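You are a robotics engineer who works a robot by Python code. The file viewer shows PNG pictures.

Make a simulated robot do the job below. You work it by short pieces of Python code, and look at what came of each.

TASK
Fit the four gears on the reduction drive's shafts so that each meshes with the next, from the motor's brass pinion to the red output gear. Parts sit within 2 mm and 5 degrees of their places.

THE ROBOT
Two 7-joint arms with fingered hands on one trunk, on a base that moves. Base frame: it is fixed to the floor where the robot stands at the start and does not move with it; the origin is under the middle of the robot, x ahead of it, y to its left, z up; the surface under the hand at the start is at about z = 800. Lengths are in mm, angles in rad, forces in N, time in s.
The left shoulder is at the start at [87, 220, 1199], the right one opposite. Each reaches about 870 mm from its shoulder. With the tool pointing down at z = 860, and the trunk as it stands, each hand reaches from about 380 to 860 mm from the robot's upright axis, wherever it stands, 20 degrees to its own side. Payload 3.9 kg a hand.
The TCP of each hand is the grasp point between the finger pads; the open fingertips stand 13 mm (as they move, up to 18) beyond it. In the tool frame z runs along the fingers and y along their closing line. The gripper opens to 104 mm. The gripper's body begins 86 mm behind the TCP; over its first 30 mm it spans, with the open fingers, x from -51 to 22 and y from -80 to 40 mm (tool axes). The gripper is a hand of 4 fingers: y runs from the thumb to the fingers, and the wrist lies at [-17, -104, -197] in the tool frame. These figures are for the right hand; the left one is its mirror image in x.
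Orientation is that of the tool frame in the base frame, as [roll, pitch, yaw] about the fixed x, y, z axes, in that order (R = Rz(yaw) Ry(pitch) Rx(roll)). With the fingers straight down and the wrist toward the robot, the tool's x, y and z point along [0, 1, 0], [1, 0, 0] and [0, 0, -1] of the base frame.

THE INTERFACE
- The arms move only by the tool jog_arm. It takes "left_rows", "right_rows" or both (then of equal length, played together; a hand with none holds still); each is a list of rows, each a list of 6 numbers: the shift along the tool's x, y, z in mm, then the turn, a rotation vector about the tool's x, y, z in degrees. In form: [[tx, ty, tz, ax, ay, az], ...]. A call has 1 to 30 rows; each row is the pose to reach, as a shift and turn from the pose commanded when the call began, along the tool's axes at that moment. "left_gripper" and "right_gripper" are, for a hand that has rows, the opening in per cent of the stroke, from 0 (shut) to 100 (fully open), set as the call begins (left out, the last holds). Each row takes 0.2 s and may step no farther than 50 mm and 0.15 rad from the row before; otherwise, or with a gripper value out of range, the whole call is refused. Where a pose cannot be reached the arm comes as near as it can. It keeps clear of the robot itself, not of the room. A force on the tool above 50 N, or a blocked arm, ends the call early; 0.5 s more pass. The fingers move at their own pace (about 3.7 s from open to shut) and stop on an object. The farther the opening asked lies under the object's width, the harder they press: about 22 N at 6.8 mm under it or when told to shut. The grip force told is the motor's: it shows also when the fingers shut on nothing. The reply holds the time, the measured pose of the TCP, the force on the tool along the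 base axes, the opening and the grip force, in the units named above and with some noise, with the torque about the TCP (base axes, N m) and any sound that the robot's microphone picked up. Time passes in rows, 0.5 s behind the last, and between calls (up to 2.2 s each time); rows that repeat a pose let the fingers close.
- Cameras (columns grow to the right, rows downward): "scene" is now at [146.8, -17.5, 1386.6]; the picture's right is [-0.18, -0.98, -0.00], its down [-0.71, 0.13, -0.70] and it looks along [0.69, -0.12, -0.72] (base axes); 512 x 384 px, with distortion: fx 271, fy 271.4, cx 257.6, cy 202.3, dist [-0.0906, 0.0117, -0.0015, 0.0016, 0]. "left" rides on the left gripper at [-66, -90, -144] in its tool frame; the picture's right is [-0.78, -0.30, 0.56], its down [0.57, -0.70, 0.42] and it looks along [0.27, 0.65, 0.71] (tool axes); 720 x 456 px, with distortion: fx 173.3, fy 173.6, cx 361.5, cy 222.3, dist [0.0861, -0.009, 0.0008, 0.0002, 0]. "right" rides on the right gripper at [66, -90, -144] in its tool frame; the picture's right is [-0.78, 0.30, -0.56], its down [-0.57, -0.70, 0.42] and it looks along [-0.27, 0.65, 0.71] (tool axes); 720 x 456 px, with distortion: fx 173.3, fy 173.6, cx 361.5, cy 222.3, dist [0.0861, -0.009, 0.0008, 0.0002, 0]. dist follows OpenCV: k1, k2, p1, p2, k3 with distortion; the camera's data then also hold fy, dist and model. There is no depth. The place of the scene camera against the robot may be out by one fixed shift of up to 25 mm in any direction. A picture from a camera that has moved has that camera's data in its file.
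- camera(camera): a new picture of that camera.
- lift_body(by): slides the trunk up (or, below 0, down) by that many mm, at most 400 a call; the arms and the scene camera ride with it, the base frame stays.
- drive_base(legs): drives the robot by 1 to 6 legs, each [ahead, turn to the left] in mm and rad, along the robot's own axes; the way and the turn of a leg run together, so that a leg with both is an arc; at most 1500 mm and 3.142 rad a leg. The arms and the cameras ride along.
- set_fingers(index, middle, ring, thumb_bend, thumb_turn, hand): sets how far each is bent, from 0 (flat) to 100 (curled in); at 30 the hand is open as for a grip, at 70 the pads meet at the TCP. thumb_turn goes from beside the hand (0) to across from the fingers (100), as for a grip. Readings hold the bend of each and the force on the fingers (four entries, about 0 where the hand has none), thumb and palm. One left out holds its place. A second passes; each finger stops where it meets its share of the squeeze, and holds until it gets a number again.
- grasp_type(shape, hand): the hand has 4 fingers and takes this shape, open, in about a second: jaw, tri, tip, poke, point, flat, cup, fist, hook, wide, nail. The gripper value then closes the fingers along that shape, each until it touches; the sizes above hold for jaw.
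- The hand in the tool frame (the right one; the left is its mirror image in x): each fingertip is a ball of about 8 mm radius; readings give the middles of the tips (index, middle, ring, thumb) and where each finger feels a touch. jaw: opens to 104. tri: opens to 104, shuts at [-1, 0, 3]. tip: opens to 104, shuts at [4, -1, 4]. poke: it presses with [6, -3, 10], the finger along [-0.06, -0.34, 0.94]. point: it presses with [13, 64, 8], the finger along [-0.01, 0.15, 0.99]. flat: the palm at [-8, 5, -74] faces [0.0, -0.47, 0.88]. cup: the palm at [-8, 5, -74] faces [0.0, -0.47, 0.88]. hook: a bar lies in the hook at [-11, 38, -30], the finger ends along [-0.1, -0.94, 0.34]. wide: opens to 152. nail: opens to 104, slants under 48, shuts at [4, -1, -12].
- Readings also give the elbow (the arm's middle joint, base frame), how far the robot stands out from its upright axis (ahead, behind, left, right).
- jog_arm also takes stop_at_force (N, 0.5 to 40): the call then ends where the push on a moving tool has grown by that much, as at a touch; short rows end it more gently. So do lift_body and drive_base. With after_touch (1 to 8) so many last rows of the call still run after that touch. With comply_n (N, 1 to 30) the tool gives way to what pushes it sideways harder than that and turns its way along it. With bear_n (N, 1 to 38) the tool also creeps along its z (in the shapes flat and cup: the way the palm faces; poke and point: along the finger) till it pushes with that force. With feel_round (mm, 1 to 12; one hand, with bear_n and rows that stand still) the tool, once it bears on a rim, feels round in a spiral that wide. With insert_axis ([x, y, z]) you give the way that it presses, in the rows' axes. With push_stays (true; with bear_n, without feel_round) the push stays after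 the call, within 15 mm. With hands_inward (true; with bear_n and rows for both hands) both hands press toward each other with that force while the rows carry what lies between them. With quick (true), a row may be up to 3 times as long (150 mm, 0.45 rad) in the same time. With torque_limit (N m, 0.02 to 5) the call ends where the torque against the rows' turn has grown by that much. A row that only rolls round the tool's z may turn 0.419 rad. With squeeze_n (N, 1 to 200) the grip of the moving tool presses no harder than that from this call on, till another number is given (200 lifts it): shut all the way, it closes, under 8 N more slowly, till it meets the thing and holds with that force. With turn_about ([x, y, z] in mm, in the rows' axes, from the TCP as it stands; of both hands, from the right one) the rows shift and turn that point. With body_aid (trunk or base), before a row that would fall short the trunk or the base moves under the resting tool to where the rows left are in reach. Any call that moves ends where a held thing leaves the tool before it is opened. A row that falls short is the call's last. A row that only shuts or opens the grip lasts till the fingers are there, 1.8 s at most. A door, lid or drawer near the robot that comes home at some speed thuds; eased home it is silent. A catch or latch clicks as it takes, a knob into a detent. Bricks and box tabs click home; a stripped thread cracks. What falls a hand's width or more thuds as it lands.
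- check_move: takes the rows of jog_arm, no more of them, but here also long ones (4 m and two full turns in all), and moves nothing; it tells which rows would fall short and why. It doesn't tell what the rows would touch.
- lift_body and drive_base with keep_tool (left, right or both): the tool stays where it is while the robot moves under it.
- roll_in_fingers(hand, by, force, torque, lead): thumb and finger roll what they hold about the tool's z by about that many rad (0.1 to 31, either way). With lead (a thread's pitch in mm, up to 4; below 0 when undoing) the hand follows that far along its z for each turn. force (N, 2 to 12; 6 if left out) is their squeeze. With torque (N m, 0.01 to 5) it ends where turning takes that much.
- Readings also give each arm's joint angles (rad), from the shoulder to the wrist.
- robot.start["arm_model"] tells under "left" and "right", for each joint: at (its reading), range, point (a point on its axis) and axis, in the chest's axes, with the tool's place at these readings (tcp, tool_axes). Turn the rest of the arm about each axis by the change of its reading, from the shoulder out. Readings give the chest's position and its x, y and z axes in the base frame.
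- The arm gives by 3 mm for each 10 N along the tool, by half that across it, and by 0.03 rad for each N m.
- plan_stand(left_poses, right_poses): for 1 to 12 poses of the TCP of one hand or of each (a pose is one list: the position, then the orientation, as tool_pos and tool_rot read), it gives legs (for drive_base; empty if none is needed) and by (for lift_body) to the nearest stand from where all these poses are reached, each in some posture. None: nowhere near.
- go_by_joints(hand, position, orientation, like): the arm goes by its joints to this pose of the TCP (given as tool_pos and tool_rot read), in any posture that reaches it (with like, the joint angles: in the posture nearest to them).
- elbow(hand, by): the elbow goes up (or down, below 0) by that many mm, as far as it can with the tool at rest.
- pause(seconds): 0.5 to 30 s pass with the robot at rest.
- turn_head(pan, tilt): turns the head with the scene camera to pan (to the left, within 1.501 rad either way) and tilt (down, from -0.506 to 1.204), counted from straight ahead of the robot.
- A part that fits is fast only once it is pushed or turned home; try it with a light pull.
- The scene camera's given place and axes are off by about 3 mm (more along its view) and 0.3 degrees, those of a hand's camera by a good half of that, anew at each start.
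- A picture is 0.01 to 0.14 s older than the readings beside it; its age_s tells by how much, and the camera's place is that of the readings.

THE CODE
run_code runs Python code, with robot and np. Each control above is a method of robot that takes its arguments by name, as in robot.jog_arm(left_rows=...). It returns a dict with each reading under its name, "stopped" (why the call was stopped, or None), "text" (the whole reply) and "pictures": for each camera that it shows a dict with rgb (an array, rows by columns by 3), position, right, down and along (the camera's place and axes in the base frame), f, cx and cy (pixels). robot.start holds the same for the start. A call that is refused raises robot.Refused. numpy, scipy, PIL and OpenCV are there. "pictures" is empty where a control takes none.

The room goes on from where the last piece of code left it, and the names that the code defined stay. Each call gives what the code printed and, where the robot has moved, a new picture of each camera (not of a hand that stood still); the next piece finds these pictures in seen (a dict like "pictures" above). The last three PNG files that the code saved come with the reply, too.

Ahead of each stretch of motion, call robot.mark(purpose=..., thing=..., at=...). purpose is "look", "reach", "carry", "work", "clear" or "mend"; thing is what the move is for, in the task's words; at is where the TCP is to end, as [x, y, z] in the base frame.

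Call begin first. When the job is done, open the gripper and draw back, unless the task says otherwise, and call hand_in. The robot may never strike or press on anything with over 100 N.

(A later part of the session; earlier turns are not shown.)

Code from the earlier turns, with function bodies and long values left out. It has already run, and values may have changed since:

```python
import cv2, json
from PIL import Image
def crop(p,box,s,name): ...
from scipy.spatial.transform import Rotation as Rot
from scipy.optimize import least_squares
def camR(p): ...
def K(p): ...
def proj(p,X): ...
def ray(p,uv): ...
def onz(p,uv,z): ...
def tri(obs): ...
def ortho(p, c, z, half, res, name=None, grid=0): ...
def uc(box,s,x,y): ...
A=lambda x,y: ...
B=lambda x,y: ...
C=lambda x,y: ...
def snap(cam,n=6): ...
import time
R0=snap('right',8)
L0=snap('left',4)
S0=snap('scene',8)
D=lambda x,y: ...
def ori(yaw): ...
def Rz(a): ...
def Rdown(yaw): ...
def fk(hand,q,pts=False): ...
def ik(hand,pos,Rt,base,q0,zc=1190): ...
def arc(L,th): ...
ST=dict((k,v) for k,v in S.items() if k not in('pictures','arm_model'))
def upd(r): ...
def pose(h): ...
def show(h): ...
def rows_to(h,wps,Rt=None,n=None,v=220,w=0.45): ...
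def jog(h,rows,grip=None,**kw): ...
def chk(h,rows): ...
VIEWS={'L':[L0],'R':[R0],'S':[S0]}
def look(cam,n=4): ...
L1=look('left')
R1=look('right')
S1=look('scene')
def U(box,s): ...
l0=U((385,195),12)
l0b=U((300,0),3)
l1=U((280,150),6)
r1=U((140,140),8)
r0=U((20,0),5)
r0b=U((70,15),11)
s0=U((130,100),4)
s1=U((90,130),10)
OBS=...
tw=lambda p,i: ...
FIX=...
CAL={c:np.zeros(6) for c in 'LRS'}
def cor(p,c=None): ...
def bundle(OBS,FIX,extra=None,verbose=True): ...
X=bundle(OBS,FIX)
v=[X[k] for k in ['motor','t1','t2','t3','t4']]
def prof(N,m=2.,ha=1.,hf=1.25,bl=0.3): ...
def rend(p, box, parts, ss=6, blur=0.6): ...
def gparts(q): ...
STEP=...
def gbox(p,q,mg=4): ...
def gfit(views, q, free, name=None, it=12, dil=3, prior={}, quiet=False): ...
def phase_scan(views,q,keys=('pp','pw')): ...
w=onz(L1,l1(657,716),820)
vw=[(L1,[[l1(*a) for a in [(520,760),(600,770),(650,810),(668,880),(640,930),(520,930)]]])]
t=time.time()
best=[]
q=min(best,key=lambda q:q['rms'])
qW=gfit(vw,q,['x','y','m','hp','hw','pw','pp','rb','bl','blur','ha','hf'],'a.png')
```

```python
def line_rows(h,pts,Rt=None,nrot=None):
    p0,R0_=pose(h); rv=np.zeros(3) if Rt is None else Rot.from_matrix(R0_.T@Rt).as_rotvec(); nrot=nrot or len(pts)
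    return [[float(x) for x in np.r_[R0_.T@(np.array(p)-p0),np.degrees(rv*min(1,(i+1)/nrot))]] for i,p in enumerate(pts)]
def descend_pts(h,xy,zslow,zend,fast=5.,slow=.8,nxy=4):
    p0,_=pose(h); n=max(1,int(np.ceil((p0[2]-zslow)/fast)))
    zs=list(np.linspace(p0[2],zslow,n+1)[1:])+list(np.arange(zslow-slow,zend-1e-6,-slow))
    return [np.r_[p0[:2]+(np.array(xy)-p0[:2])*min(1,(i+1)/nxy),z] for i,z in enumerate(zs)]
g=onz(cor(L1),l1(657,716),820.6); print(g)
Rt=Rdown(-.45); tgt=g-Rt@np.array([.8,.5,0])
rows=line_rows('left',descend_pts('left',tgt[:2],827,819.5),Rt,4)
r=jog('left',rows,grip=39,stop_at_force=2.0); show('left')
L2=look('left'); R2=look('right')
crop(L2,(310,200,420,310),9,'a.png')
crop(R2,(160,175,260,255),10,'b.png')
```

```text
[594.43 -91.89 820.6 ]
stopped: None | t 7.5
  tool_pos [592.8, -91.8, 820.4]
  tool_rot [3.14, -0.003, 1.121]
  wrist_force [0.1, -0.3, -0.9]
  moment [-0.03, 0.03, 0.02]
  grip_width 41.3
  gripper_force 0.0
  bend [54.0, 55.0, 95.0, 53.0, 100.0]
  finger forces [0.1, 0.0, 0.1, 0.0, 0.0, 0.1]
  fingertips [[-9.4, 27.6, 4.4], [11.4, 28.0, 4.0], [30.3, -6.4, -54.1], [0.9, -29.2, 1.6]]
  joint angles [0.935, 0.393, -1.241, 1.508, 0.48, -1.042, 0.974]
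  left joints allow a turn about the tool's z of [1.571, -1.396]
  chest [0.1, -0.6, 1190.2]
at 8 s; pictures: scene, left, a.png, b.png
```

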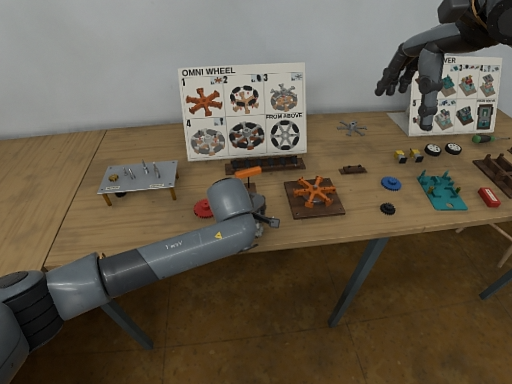

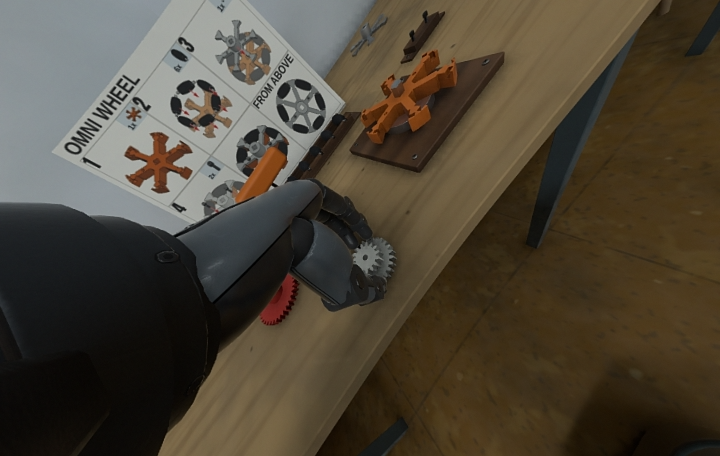

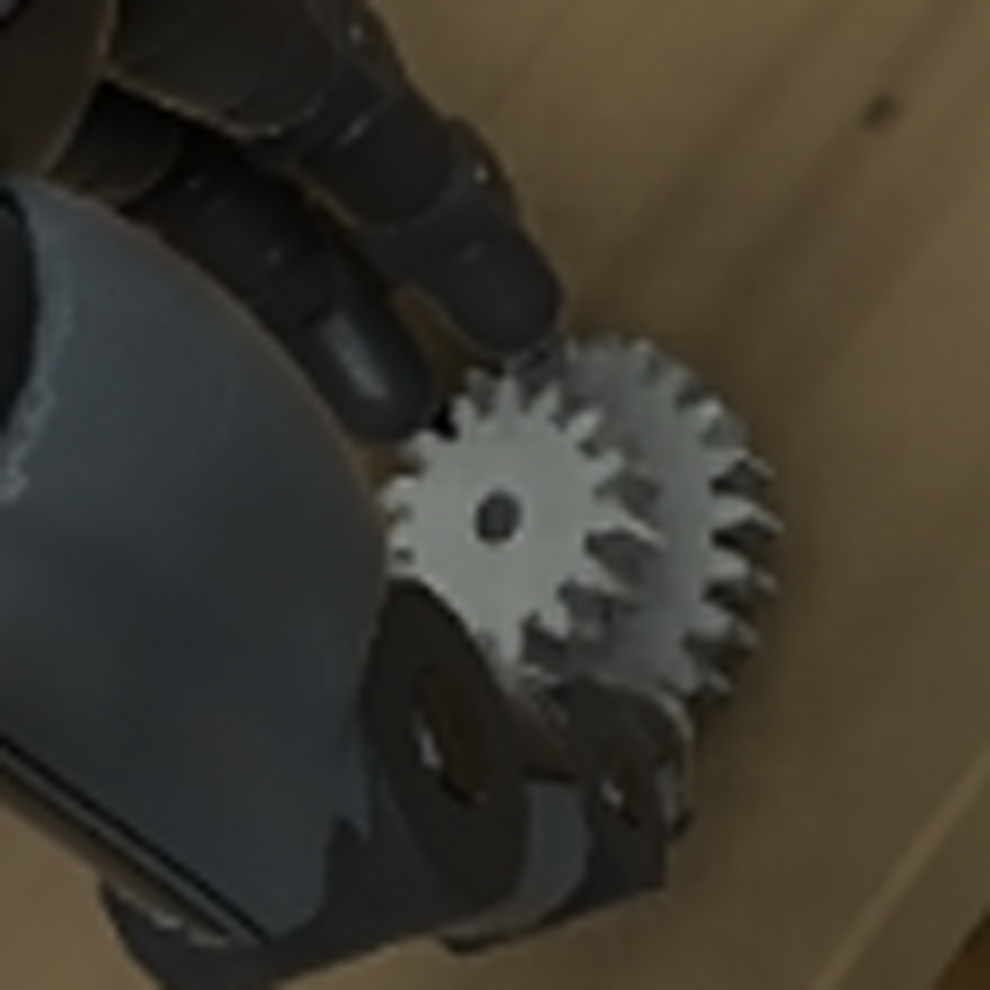

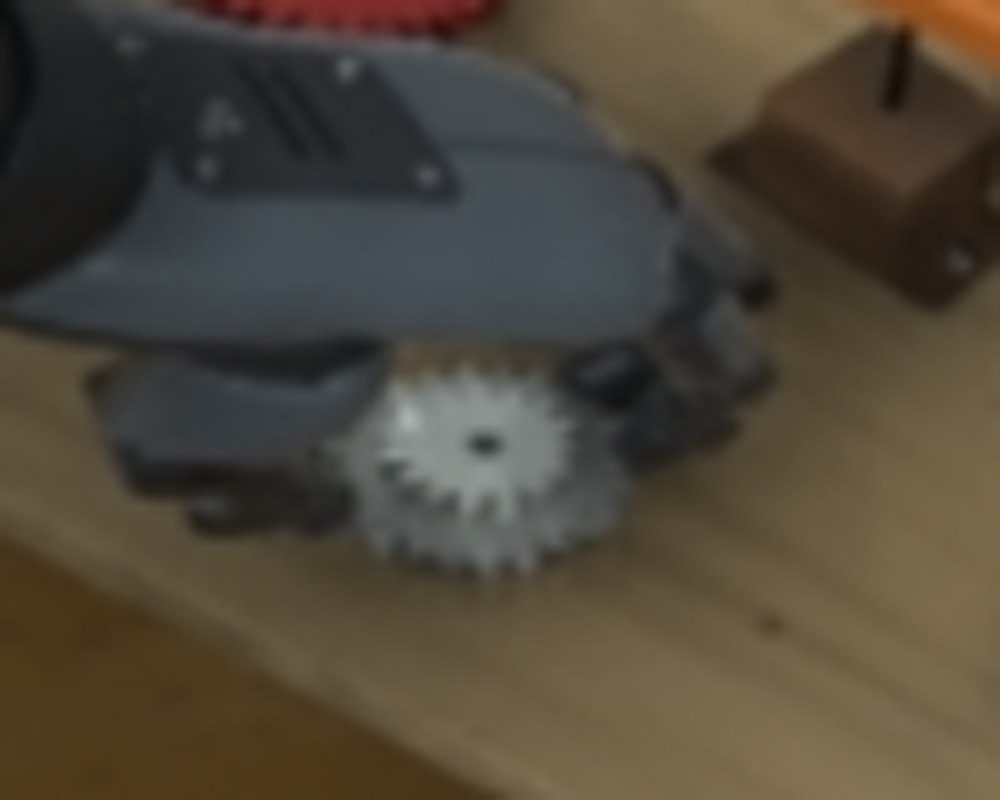

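```python
def tag():
    for k in 'LRS':
        for p in VIEWS[k]: p['cam']=k
tag()
l2=U((310,200),9)
exL=[[l2(*a) for a in [(300,400),(390,480),(392,570),(430,575),(480,630),(515,685),(580,670),(650,685),(700,740),(700,900),(300,900)]],
     [l2(*a) for a in [(300,400),(390,455),(440,425),(450,350),(500,372),(560,350),(580,280),(400,200)]]]
v2=[(L2,exL)]
q1=gfit(vw,{**qW,'m':2.,'hp':10,'hw':6},['x','y','z','pw','pp','bl','ha','hf'])
q2=gfit(v2,q1,['x','y','z','pw','pp'],'a.png')
for p,q in((L1,q1),(L2,q2)):
    o=np.array([q['x'],q['y'],q['z']]); print('in tool',p['Rt'].T@(o-p['tcp']),'cam in tool',p['Rt'].T@(p['position']-p['tcp']))
print('cam in tool L0',L0['Rt'].T@(L0['position']-L0['tcp']))
O=lambda q:np.array([q['x'],q['y'],q['z']])
print(tri([(L1,proj(L1,O(q1))),(L2,proj(L2,O(q2)))]))
def overlay(p,box,s,name,balls=(),pts=(),lines=()):
    x0,y0,x1,y1=box
    c=cv2.resize(np.ascontiguousarray(p['rgb'][y0:y1,x0:x1]),None,fx=s,fy=s,interpolation=cv2.INTER_CUBIC)
    c=(255*(c/255.)**.7).astype(np.uint8)
    T=lambda X:np.round(((proj(p,X)-[x0,y0])+.5)*s-.5).astype(np.int32)
    for X,r in balls:
        d=X-p['position']; d/=np.linalg.norm(d); a=np.cross(d,[0,0,1]); a/=np.linalg.norm(a); b=np.cross(d,a)
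        t=np.linspace(0,6.283,40)[:,None]; cv2.polylines(c,[T(X+r*(np.cos(t)*a+np.sin(t)*b))],True,(0,255,0),1)
    for X in pts: cv2.drawMarker(c,tuple(int(v) for v in T(X)),(255,0,255),cv2.MARKER_CROSS,9,1)
    for Ln in lines: cv2.polylines(c,[T(np.array(Ln))],False,(255,255,0),1)
    if name: Image.fromarray(c).save(name)
    return c
overlay(L2,(310,200,420,310),9,'b.png',[(tw(L2,i),8) for i in (0,1,3)])
overlay(L0,(310,180,430,350),7,'c.png',[(tw(L0,i),8) for i in (0,1,2,3)]);
```

```text
rms 8.63 x=595.889(0.053) y=-91.871(0.035) z=820.468(0.073) pw=0.082(0.002) pp=0.334(0.003) bl=0.006(0.051) ha=0.958(0.042) hf=1.237(0.027)
rms 10.93 x=595.132(0.110) y=-91.482(0.047) z=819.980(0.132) pw=0.081(0.003) pp=0.333(0.003)
in tool [-1.57  0.7  50.84] cam in tool [ -65.17  -89.5  -146.06]
in tool [1.3  1.96 0.43] cam in tool [ -64.62  -88.73 -145.44]
cam in tool L0 [ -65.17  -89.19 -143.94]
(array([598.36, -91.17, 815.82]), [array([-0.09,  0.21]), array([ 0.11, -0.24])])
at 8 s; pictures: a.png, b.png, c.png
```

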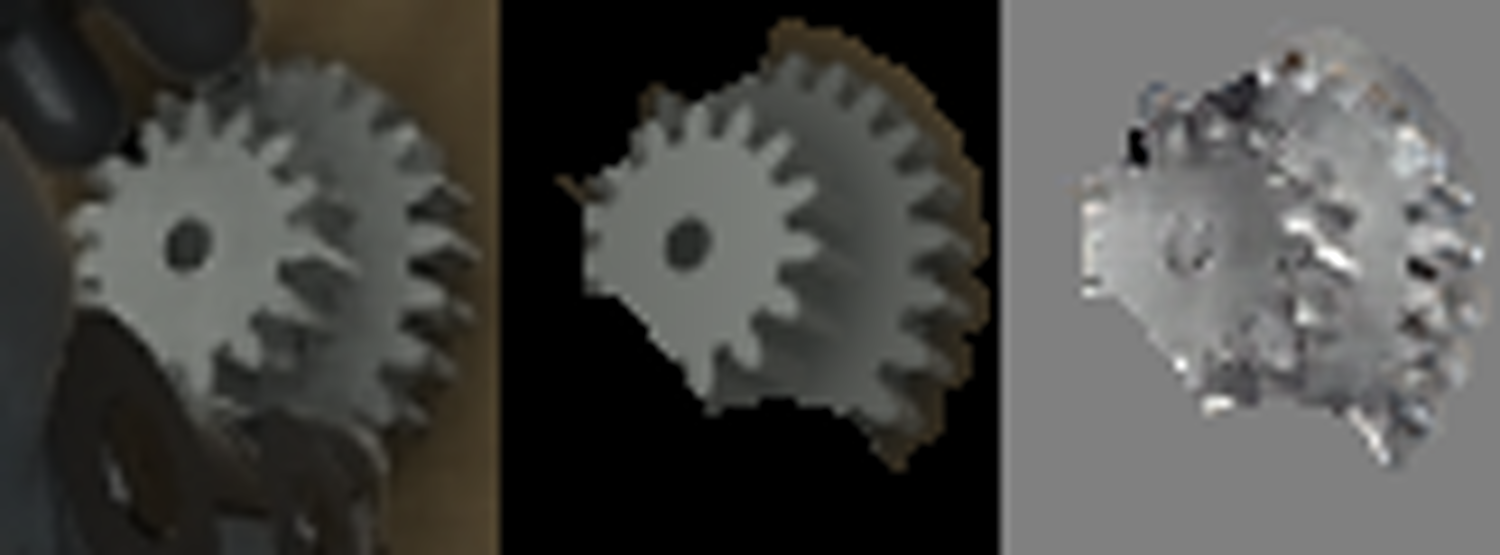

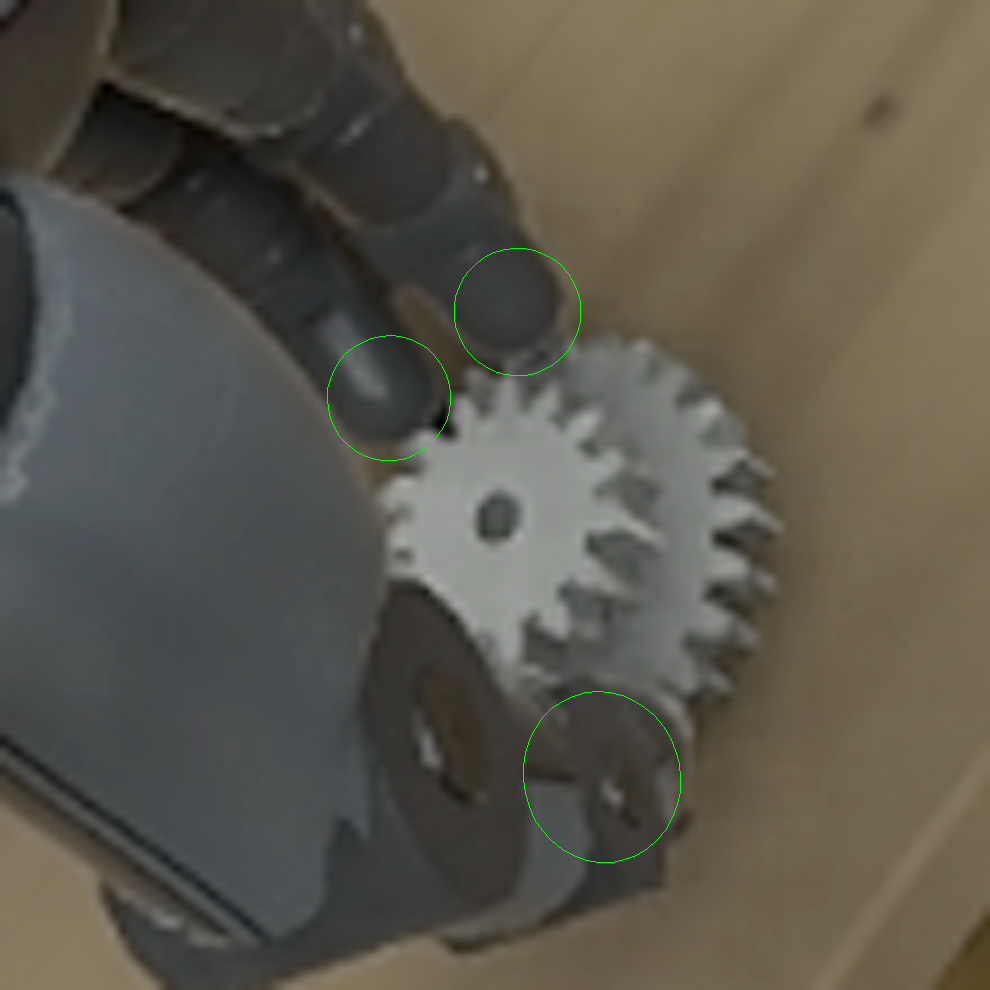

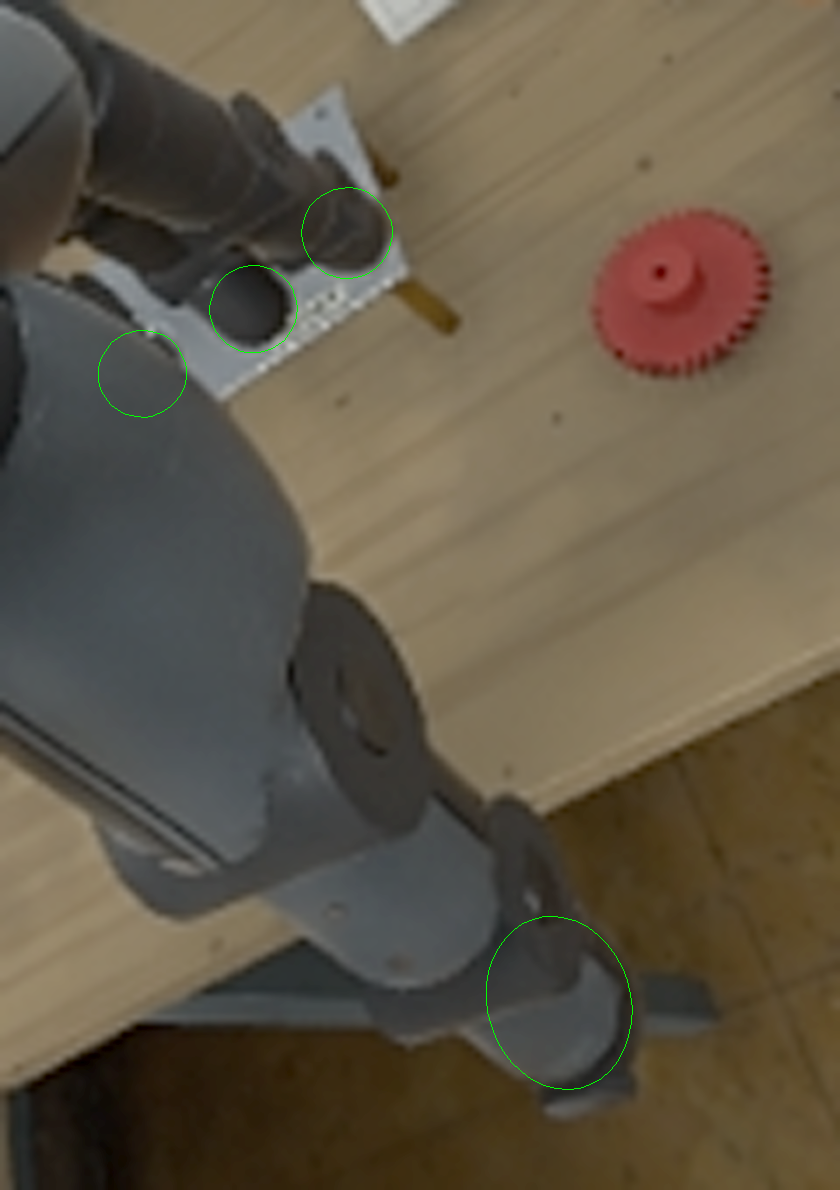

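```python
HE={}
for h,p in (('left',L0),('right',R0)):
    HE[h]=(p['Rt'].T@(p['position']-p['tcp']), camR(p)@p['Rt'])
def tcp_from(p,h):
    t,Rc=HE[h]; Rt=camR(p).T@Rc; return np.array(p['position'])-Rt@t,Rt
eul=lambda R:Rot.from_matrix(R).as_euler('xyz')
np.set_printoptions(precision=3)
for p in (L1,L2,look('left'),seen['left']):
    t,R=tcp_from(p,'left'); print(t,eul(R),p.get('sd'),p.get('tcp'))
print(r['pictures'].keys())
if 'left' in r['pictures']: print(tcp_from(r['pictures']['left'],'left'))
print(robot.check_move(left_rows=[[0,0,0,0,0,0]]))
print(L2['reads'][0])
```

```text
[596.53  -90.338 873.8  ] [3.141 0.005 1.126] [0. 0. 0.] [596.2 -90.  871.3]
[593.618 -91.414 822.044] [ 3.14  -0.005  1.119] [0. 0. 0.] [592.8 -91.8 820.4]
[593.618 -91.414 822.044] [ 3.14  -0.005  1.119] [0. 0. 0.] [592.8 -91.8 820.4]
[593.618 -91.414 822.044] [ 3.14  -0.005  1.119] None None
dict_keys([])
{'stopped': None, 'text': 'every row is in reach\nleft fingertips at the last pose, as now bent (base frame): [[616.0, -111.0, 818.0], [625.0, -93.0, 818.0], [602.0, -61.0, 876.0], [569.0, -78.0, 819.0]]', 'every row is in reach': '', 'left fingertips at the last pose, as now bent (base frame)': [[616.0, -111.0, 818.0], [625.0, -93.0, 818.0], [602.0, -61.0, 876.0], [569.0, -78.0, 819.0]], 'pictures': {}}
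{'stopped': None, 'text': 'taken', 'taken': ''}
at 8 s; pictures: scene
```

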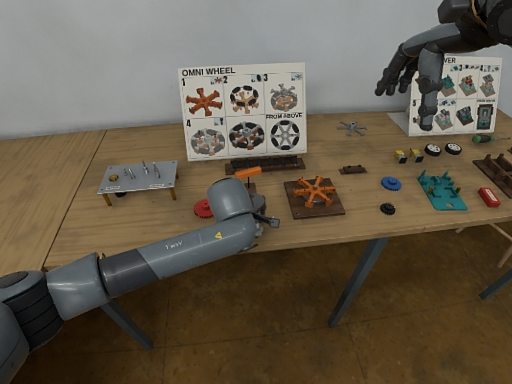

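```python
rows=[[0,0,.5*i,0,0,0] for i in range(1,7)]
r=jog('left',rows,stop_at_force=1.5); show('left')
def look(cam,n=4):
    p=snap(cam,n); p['cam']=cam[0].upper()
    if cam!='scene':
        p['rd']=pose(cam); p['tcp'],p['Rt']=tcp_from(p,cam); p['tips']=np.array(ST[cam+'_fingertips'])
    VIEWS[p['cam']].append(p); return p
L3=look('left'); print(L3['tcp'],eul(L3['Rt']))
q3=gfit([(L3,exL)],q2,['x','y','z','pw','pp'])
print('in tool',L3['Rt'].T@(O(q3)-L3['tcp']))
overlay(L3,(310,200,420,310),9,'b.png',[(tw(L3,i),8) for i in (0,1,3)]);
```

```text
stopped: stopped in row 4 (left hand): the force on the tool changed by as much as was asked; the commanded pose now lies on the row's line, as far along as the tool got | t 8.9
  tool_pos [592.5, -92.3, 820.4]
  tool_rot [3.139, -0.003, 1.121]
  wrist_force [1.1, 0.3, 1.5]
  moment [0.01, -0.04, 0.0]
  grip_width 41.3
  gripper_force 0.0
  bend [54.0, 55.0, 95.0, 53.0, 100.0]
  finger forces [0.0, 1.8, 0.0, 0.0, 0.0, 0.1]
  fingertips [[-9.4, 27.6, 4.4], [11.4, 28.0, 4.0], [30.3, -6.4, -54.1], [0.9, -29.2, 1.6]]
  joint angles [0.934, 0.391, -1.241, 1.508, 0.476, -1.042, 0.976]
  left_touch [None, [9.1, 25.0, 13.7], None, None]
  left joints allow a turn about the tool's z of [1.571, -1.396]
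  stopped in row 4 (left hand) the force on the tool changed by as much as was asked; the commanded pose now lies on the row's line, as far along as the tool got
  chest [-0.1, -0.6, 1190.2]
[593.131 -91.234 819.819] [ 3.139 -0.003  1.119]
rms 10.98 x=595.211(0.103) y=-90.682(0.052) z=817.471(0.129) pw=0.081(0.003) pp=0.332(0.004)
in tool [1.399 1.625 2.355]
at 9 s; pictures: scene, b.png
```

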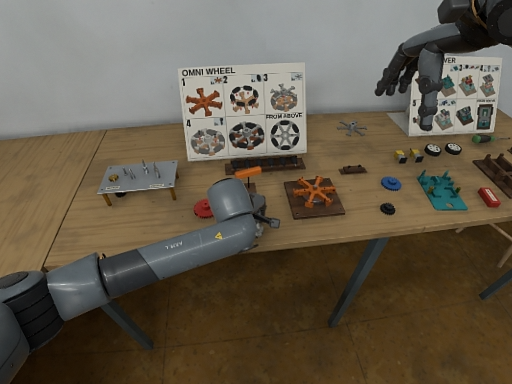

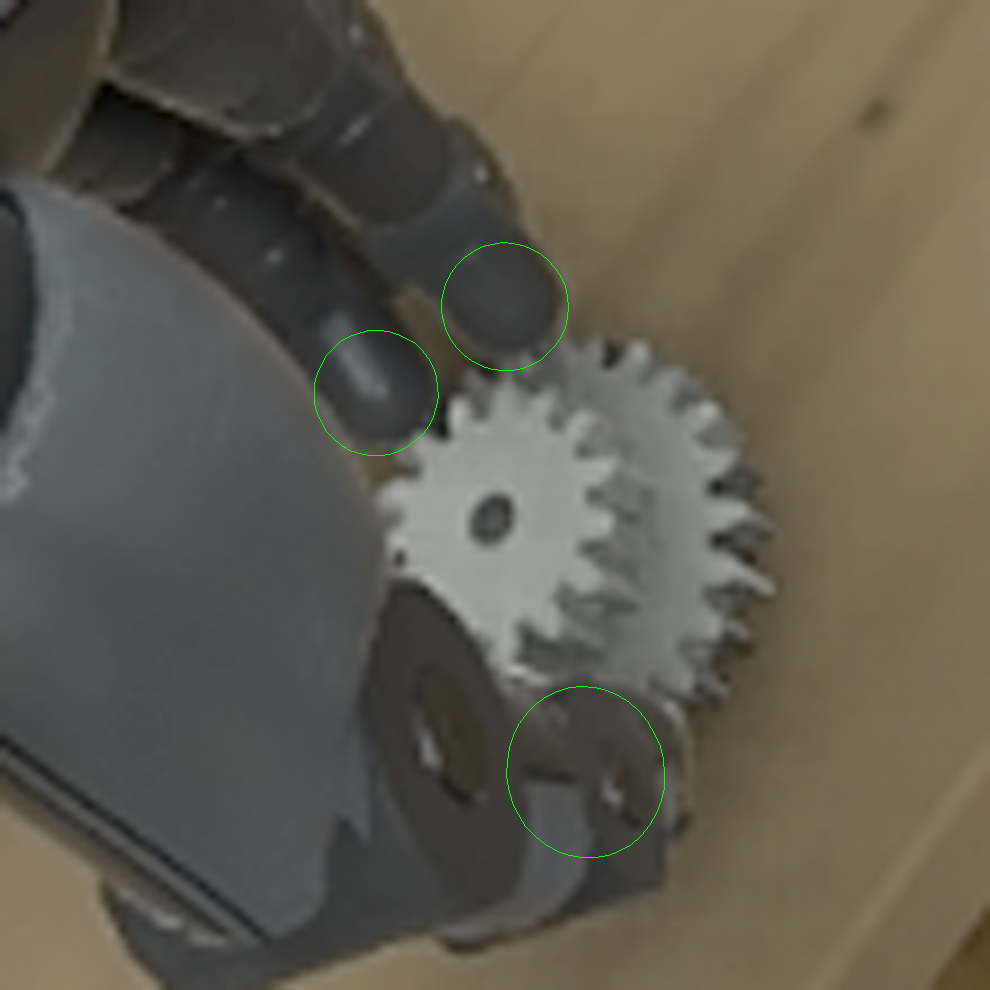

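```python
rows=[[0.3,0.3,-.2,-.5,0,0],[.6,.6,-.3,-1.1,0,0]]+[[.6,.6,-.3,-1.6,0,0]]*5
r=jog('left',rows,grip=0,squeeze_n=14,turn_about=[0,28,4]); show('left')
def fixcam(h):
    V=VIEWS[h[0].upper()]
    for p in V:
        if 'raw' not in p:
            p['raw']=(np.array(p['position']),camR(p))
            if 'rd' not in p: p['rd']=(p['tcp'],p['Rt'])
    Uq={tuple(p['raw'][0]):p for p in V}.values()
    t=np.mean([p['rd'][1].T@(p['raw'][0]-p['rd'][0]) for p in Uq],0)
    Rc=Rot.from_matrix([p['raw'][1]@p['rd'][1] for p in Uq]).mean().as_matrix()
    if h not in FROZEN: HE[h]=(t,Rc)
    t,Rc=HE[h]
    for p in V:
        p['tcp'],p['Rt']=p['rd']; p['position']=p['tcp']+p['Rt']@t; p['right'],p['down'],p['along']=Rc@p['Rt'].T
FROZEN=set()
def look(cam,n=4):
    p=snap(cam,n); p['cam']=cam[0].upper(); VIEWS[p['cam']].append(p)
    if cam!='scene':
        p['rd']=pose(cam); p['tips']=np.array(ST[cam+'_fingertips']); fixcam(cam)
    return p
L4=look('left'); R4=look('right')
for k in 'LR':
  for p in VIEWS[k]: print(k,p['raw'][0]-p['position'],np.degrees(Rot.from_matrix(p['raw'][1]@camR(p).T).as_rotvec()),p['tcp'])
print(HE)
q4=gfit([(L4,exL)],{**q3,'z':818.5},['x','y','z','pw','pp']); q4=gfit([(L4,exL)],q4,['x','y','z','pw','pp','rx','ry'],'a.png')
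print('in tool',L4['Rt'].T@(O(q4)-L4['tcp']))
overlay(L4,(310,200,420,310),9,'b.png',[(tw(L4,i),8) for i in (0,1,3)]);
crop(R4,(160,175,260,255),10,'c.png')
```

```text
stopped: None | t 10.8
  tool_pos [595.2, -91.3, 820.7]
  tool_rot [3.117, -0.003, 1.112]
  wrist_force [1.1, 0.0, 2.7]
  moment [-0.01, 0.06, 0.05]
  grip_width 26.5
  gripper_force 11.4
  bend [60.0, 60.0, 99.0, 60.0, 100.0]
  finger forces [5.6, 3.5, 0.0, 0.1, 8.3, 0.1]
  fingertips [[-8.5, 20.2, 3.3], [11.4, 21.3, 3.7], [30.1, -6.0, -59.4], [0.1, -24.1, 2.3]]
  joint angles [0.922, 0.401, -1.243, 1.518, 0.447, -1.019, 0.983]
  left_mean force [0.09, -0.49, 2.51]
  left_touch [[-7.1, 18.1, 5.8], [7.8, 16.3, 3.5], None, [2.9, -24.1, 10.1]]
  right_mean force [-0.24, 0.16, 0.01]
  left joints allow a turn about the tool's z of [1.571, -1.571]
  chest [-0.3, -0.7, 1190.2]
L [ 0.306 -0.411 -0.669] [ 0.111 -0.015  0.026] [ 500.8   64.3 1083.8]
L [-0.169 -0.364  1.452] [-0.143  0.075 -0.001] [596.2 -90.  871.3]
L [ 0.746 -0.202  0.832] [ 0.091  0.03  -0.122] [592.8 -91.8 820.4]
L [ 0.746 -0.202  0.832] [ 0.091  0.03  -0.122] [592.8 -91.8 820.4]
L [ 0.776  0.835 -1.178] [ 0.053 -0.102 -0.052] [592.5 -92.3 820.4]
L [-1.426  0.248 -0.466] [-0.111  0.012  0.15 ] [595.2 -91.3 820.7]
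R [ 0.05  -0.025  0.   ] [ 0.001 -0.001  0.001] [ 511.1 -326.  1179.8]
R [-0.05   0.075  0.   ] [ 0.005 -0.     0.006] [ 511.3 -326.  1179.7]
R [ 0.05  -0.025  0.   ] [ 0.006  0.003 -0.001] [ 511.3 -326.1 1179.7]
R [-0.05  -0.025  0.   ] [-0.012 -0.002 -0.006] [ 510.9 -326.2 1179.8]
{'left': (array([ -64.76 ,  -89.496, -144.605]), array([[-0.776, -0.297,  0.557],
       [ 0.573, -0.701,  0.425],
       [ 0.264,  0.649,  0.714]])), 'right': (array([  66.343,  -88.422, -144.148]), array([[-0.776,  0.295, -0.557],
       [-0.572, -0.7  ,  0.427],
       [-0.264,  0.65 ,  0.713]]))}
rms 13.94 x=596.403(0.145) y=-90.402(0.066) z=818.631(0.179) pw=0.059(0.005) pp=0.309(0.005)
rms 14.20 x=596.562(0.178) y=-90.371(0.072) z=818.447(0.211) pw=0.058(0.006) pp=0.307(0.006) rx=-0.002(0.008) ry=0.002(0.007)
in tool [1.429 0.754 2.276]
at 11 s; pictures: scene, left, a.png, b.png, c.png
```

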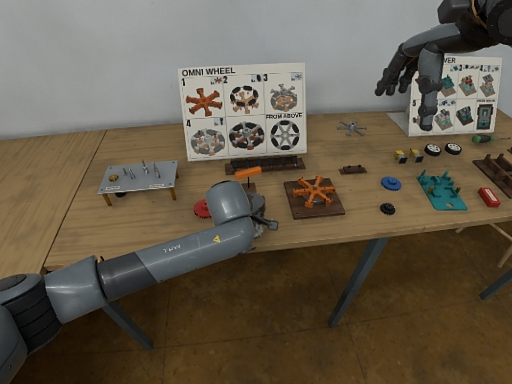

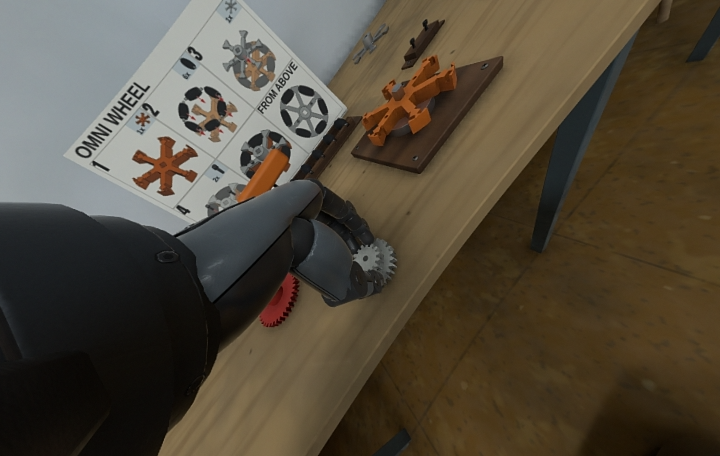

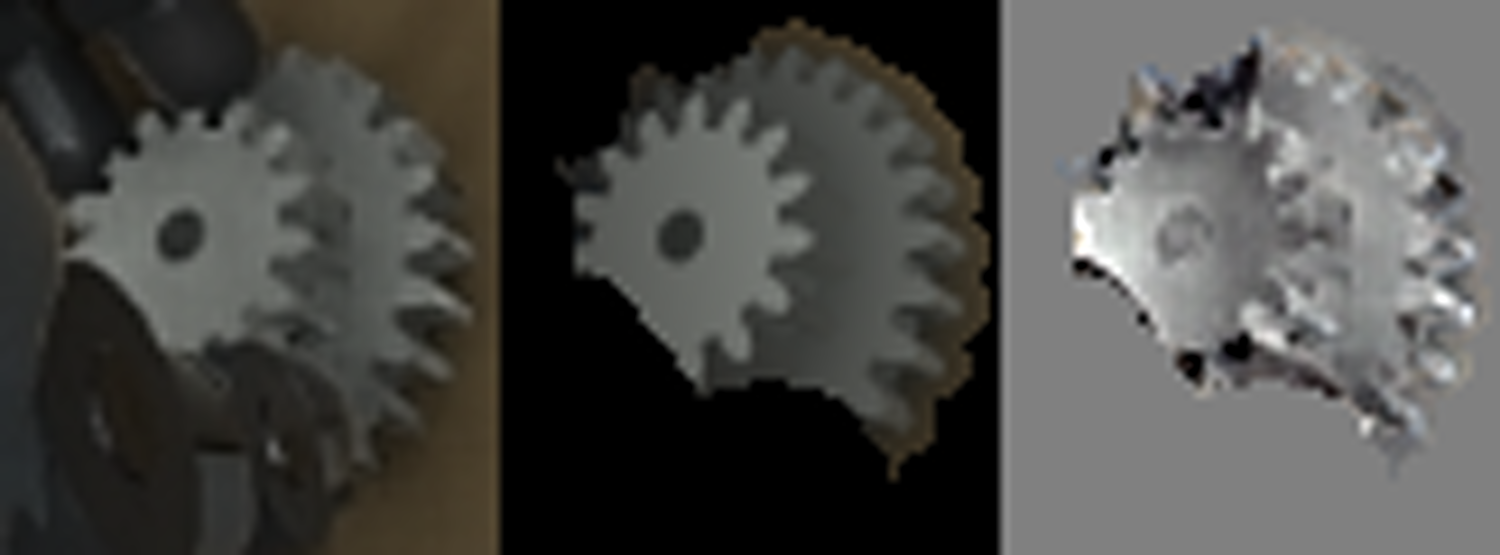

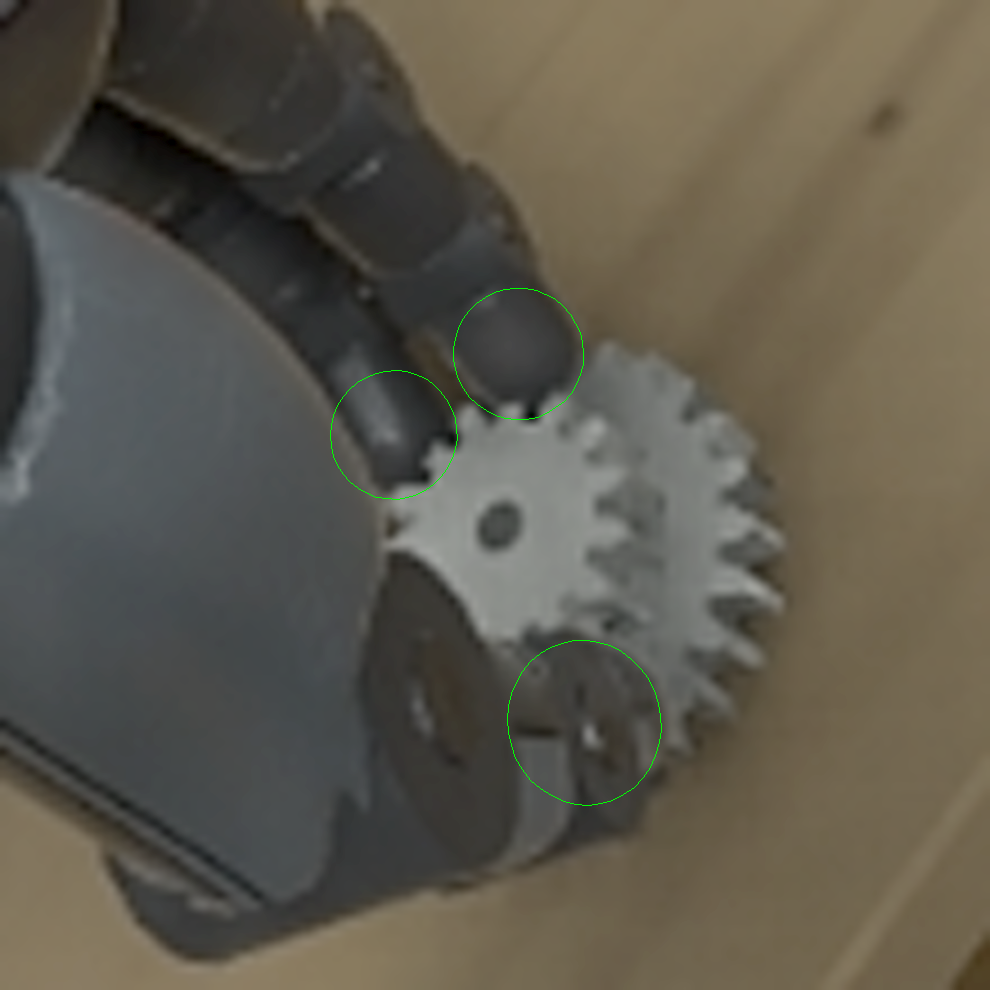

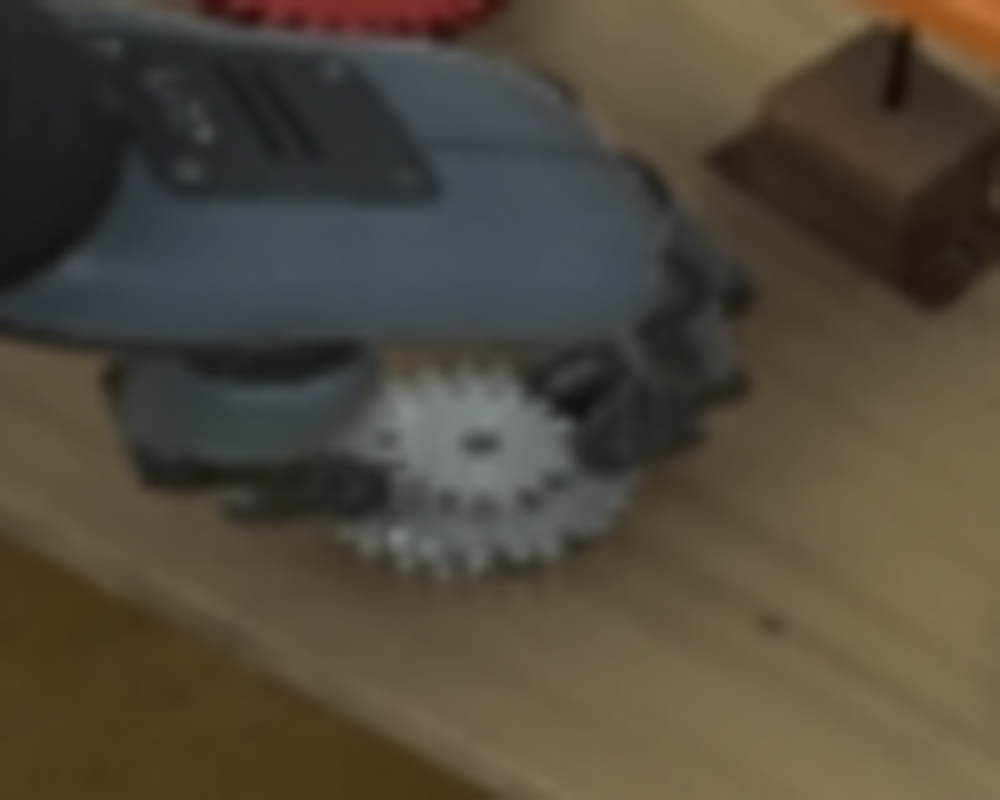

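```python
FROZEN.add('left')
robot.mark(purpose='carry',thing='white gear',at=[823,260,882])
p0,Rg=pose('left')
rows=rows_to('left',[[p0[0],p0[1],900],[682,21,1000]],Rz(-.03)@Rg)
chk('left',rows)
r=jog('left',rows); show('left')
if ST['left_grip_width']>20 and not r['stopped']:
    r=upd(robot.drive_base(legs=[[190,.33]])); show('left'); print(ST['robot x, y, heading'],ST['right_tool_pos'],ST['right_tool_rot'],ST['chest axes'])
L5=look('left',6); R5=look('right',6); S5=look('scene')
crop(L5,(330,180,500,340),7,'a.png')
Image.fromarray(R5['rgb']).save('b.png')
```

```text
every row is in reach
left fingertips at the last pose, as now bent (base frame): [[695.0, 5.0, 997.0], [705.0, 22.0, 997.0], [688.0, 52.0, 1060.0], [660.0, 33.0, 996.0]]
stopped: None | t 13.0
  tool_pos [680.4, 22.6, 1000.7]
  tool_rot [3.113, -0.005, 1.084]
  wrist_force [1.2, -0.3, -0.9]
  moment [0.03, -0.02, 0.02]
  grip_width 19.4
  gripper_force 14.4
  bend [65.0, 65.0, 100.0, 62.0, 100.0]
  finger forces [6.0, 5.1, 0.0, 0.0, 11.6, 0.0]
  fingertips [[-7.8, 16.1, 4.1], [10.9, 15.7, 2.7], [29.5, -4.3, -65.1], [1.6, -18.6, 1.9]]
  joint angles [1.119, 0.679, -0.949, 1.595, 0.92, -1.161, 0.597]
  left_touch [[-5.8, 10.9, 5.4], [7.1, 10.3, 7.2], None, [2.3, -19.3, 11.1]]
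  left joints allow a turn about the tool's z of [1.396, -1.92]
  chest [0.0, -0.5, 1190.2]
at 13 s; pictures: scene, left, a.png, b.png
```

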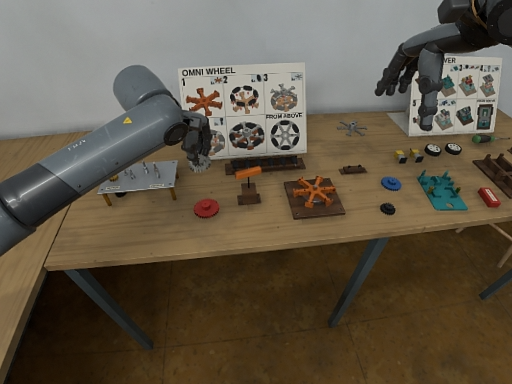

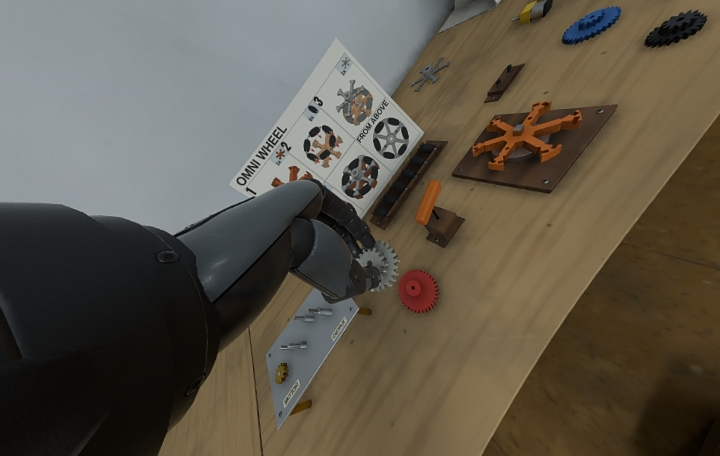

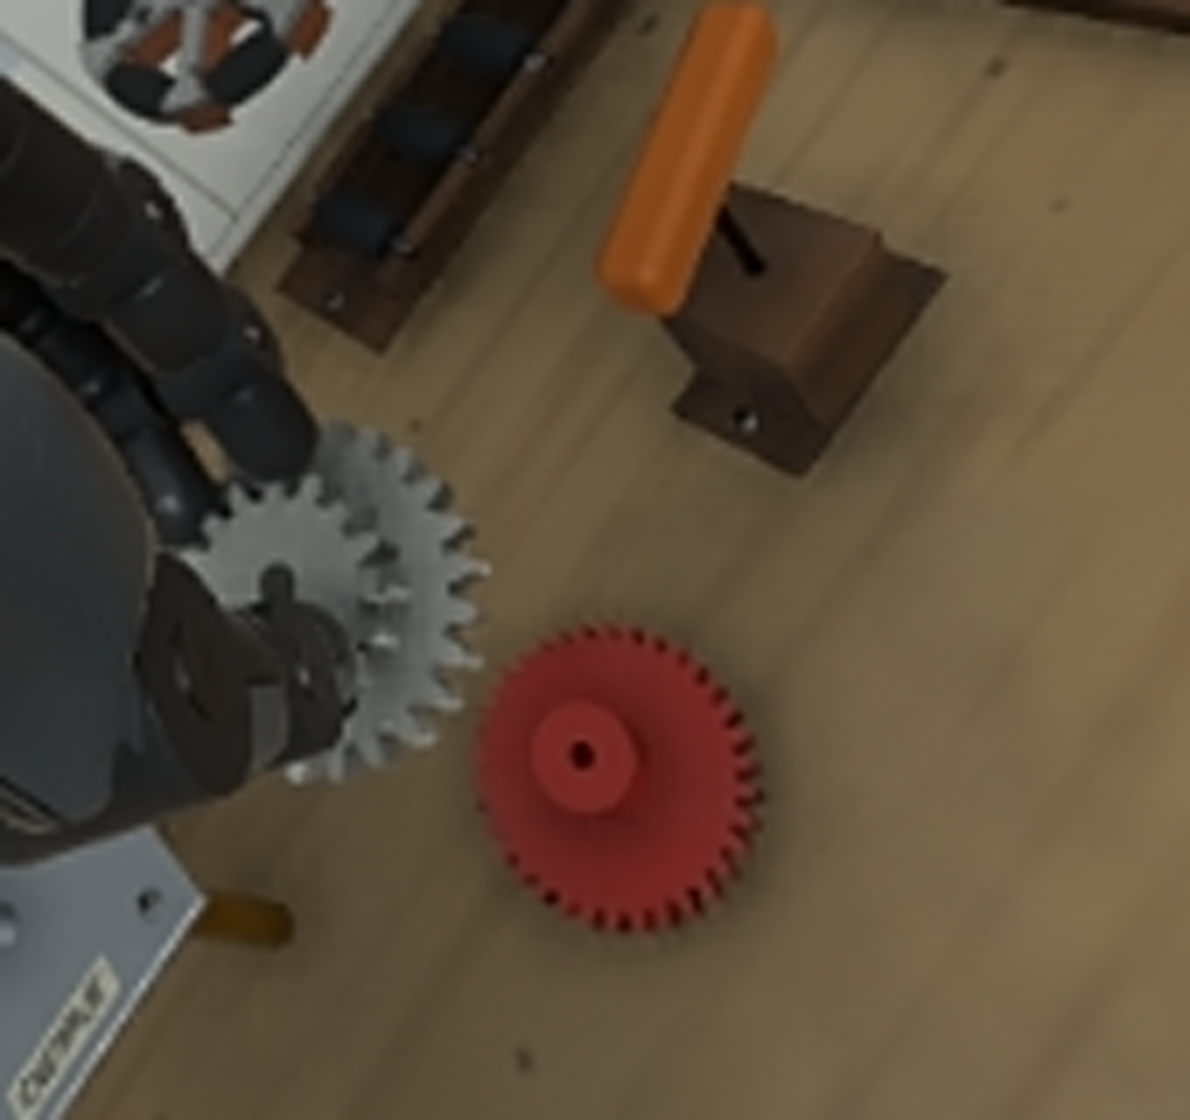

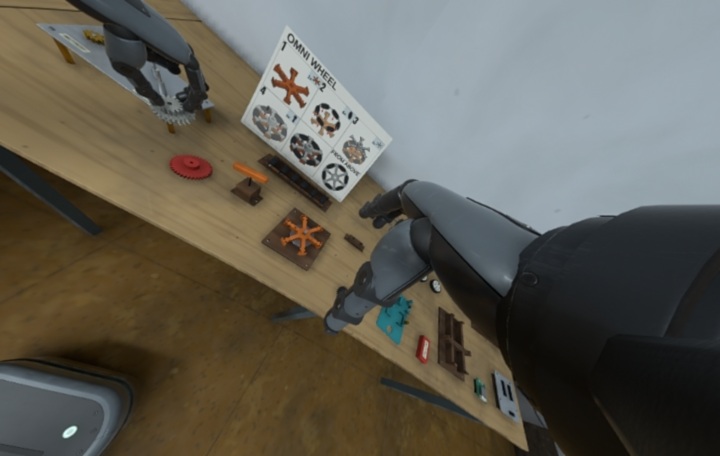

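```python
overlay(L5,(310,200,420,310),9,'b.png',[(tw(L5,i),8) for i in (0,1,3)],[L5['tcp']+L5['Rt']@np.array(t) for t in ST['left_touch'] if t])
overlay(cor(R5),(120,50,220,140),11,'c.png',[(tw(L5,i),8) for i in (0,1,3)])
l5=U((330,180),7)
ex5=[[l5(*a) for a in [(100,500),(165,545),(225,600),(262,595),(300,595),(345,625),(362,680),(350,735),(280,770),(100,800)]],
     [l5(*a) for a in [(100,500),(165,548),(200,535),(225,490),(270,480),(305,470),(325,440),(300,380),(150,400)]]]
o=L5['tcp']+L5['Rt']@np.array([1.4,0,6])
b=[]
for ry in (-.25,-.12,0):
    q=dict(q4,x=o[0],y=o[1],z=o[2],rx=ry*.45,ry=ry*.9); o2=onz(L5,l5(277,583),o[2]); q.update(x=o2[0],y=o2[1])
    q=phase_scan([(L5,ex5)],q); b.append(gfit([(L5,ex5)],q,['x','y','z','pw','pp','rx','ry'],it=20))
q5=gfit([(L5,ex5)],min(b,key=lambda q:q['rms']),['x','y','z','pw','pp','rx','ry'],'a.png')
print('in tool',L5['Rt'].T@(O(q5)-L5['tcp']))
```

```text
rms 11.66 x=676.588(0.129) y=25.270(0.085) z=994.948(0.178) pw=0.074(0.006) pp=0.323(0.007) rx=-0.098(0.010) ry=-0.208(0.010)
rms 11.48 x=676.281(0.113) y=25.245(0.081) z=995.437(0.161) pw=0.080(0.006) pp=0.324(0.007) rx=-0.094(0.009) ry=-0.185(0.010)
rms 11.37 x=676.738(0.157) y=25.296(0.084) z=994.818(0.204) pw=0.075(0.006) pp=0.317(0.008) rx=-0.105(0.009) ry=-0.171(0.010)
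rms 11.46 x=676.170(0.117) y=25.227(0.077) z=995.571(0.172) pw=0.073(0.006) pp=0.322(0.007) rx=-0.100(0.009) ry=-0.206(0.010)
in tool [ 0.318 -5.112  4.986]
at 13 s; pictures: b.png, c.png, a.png
```

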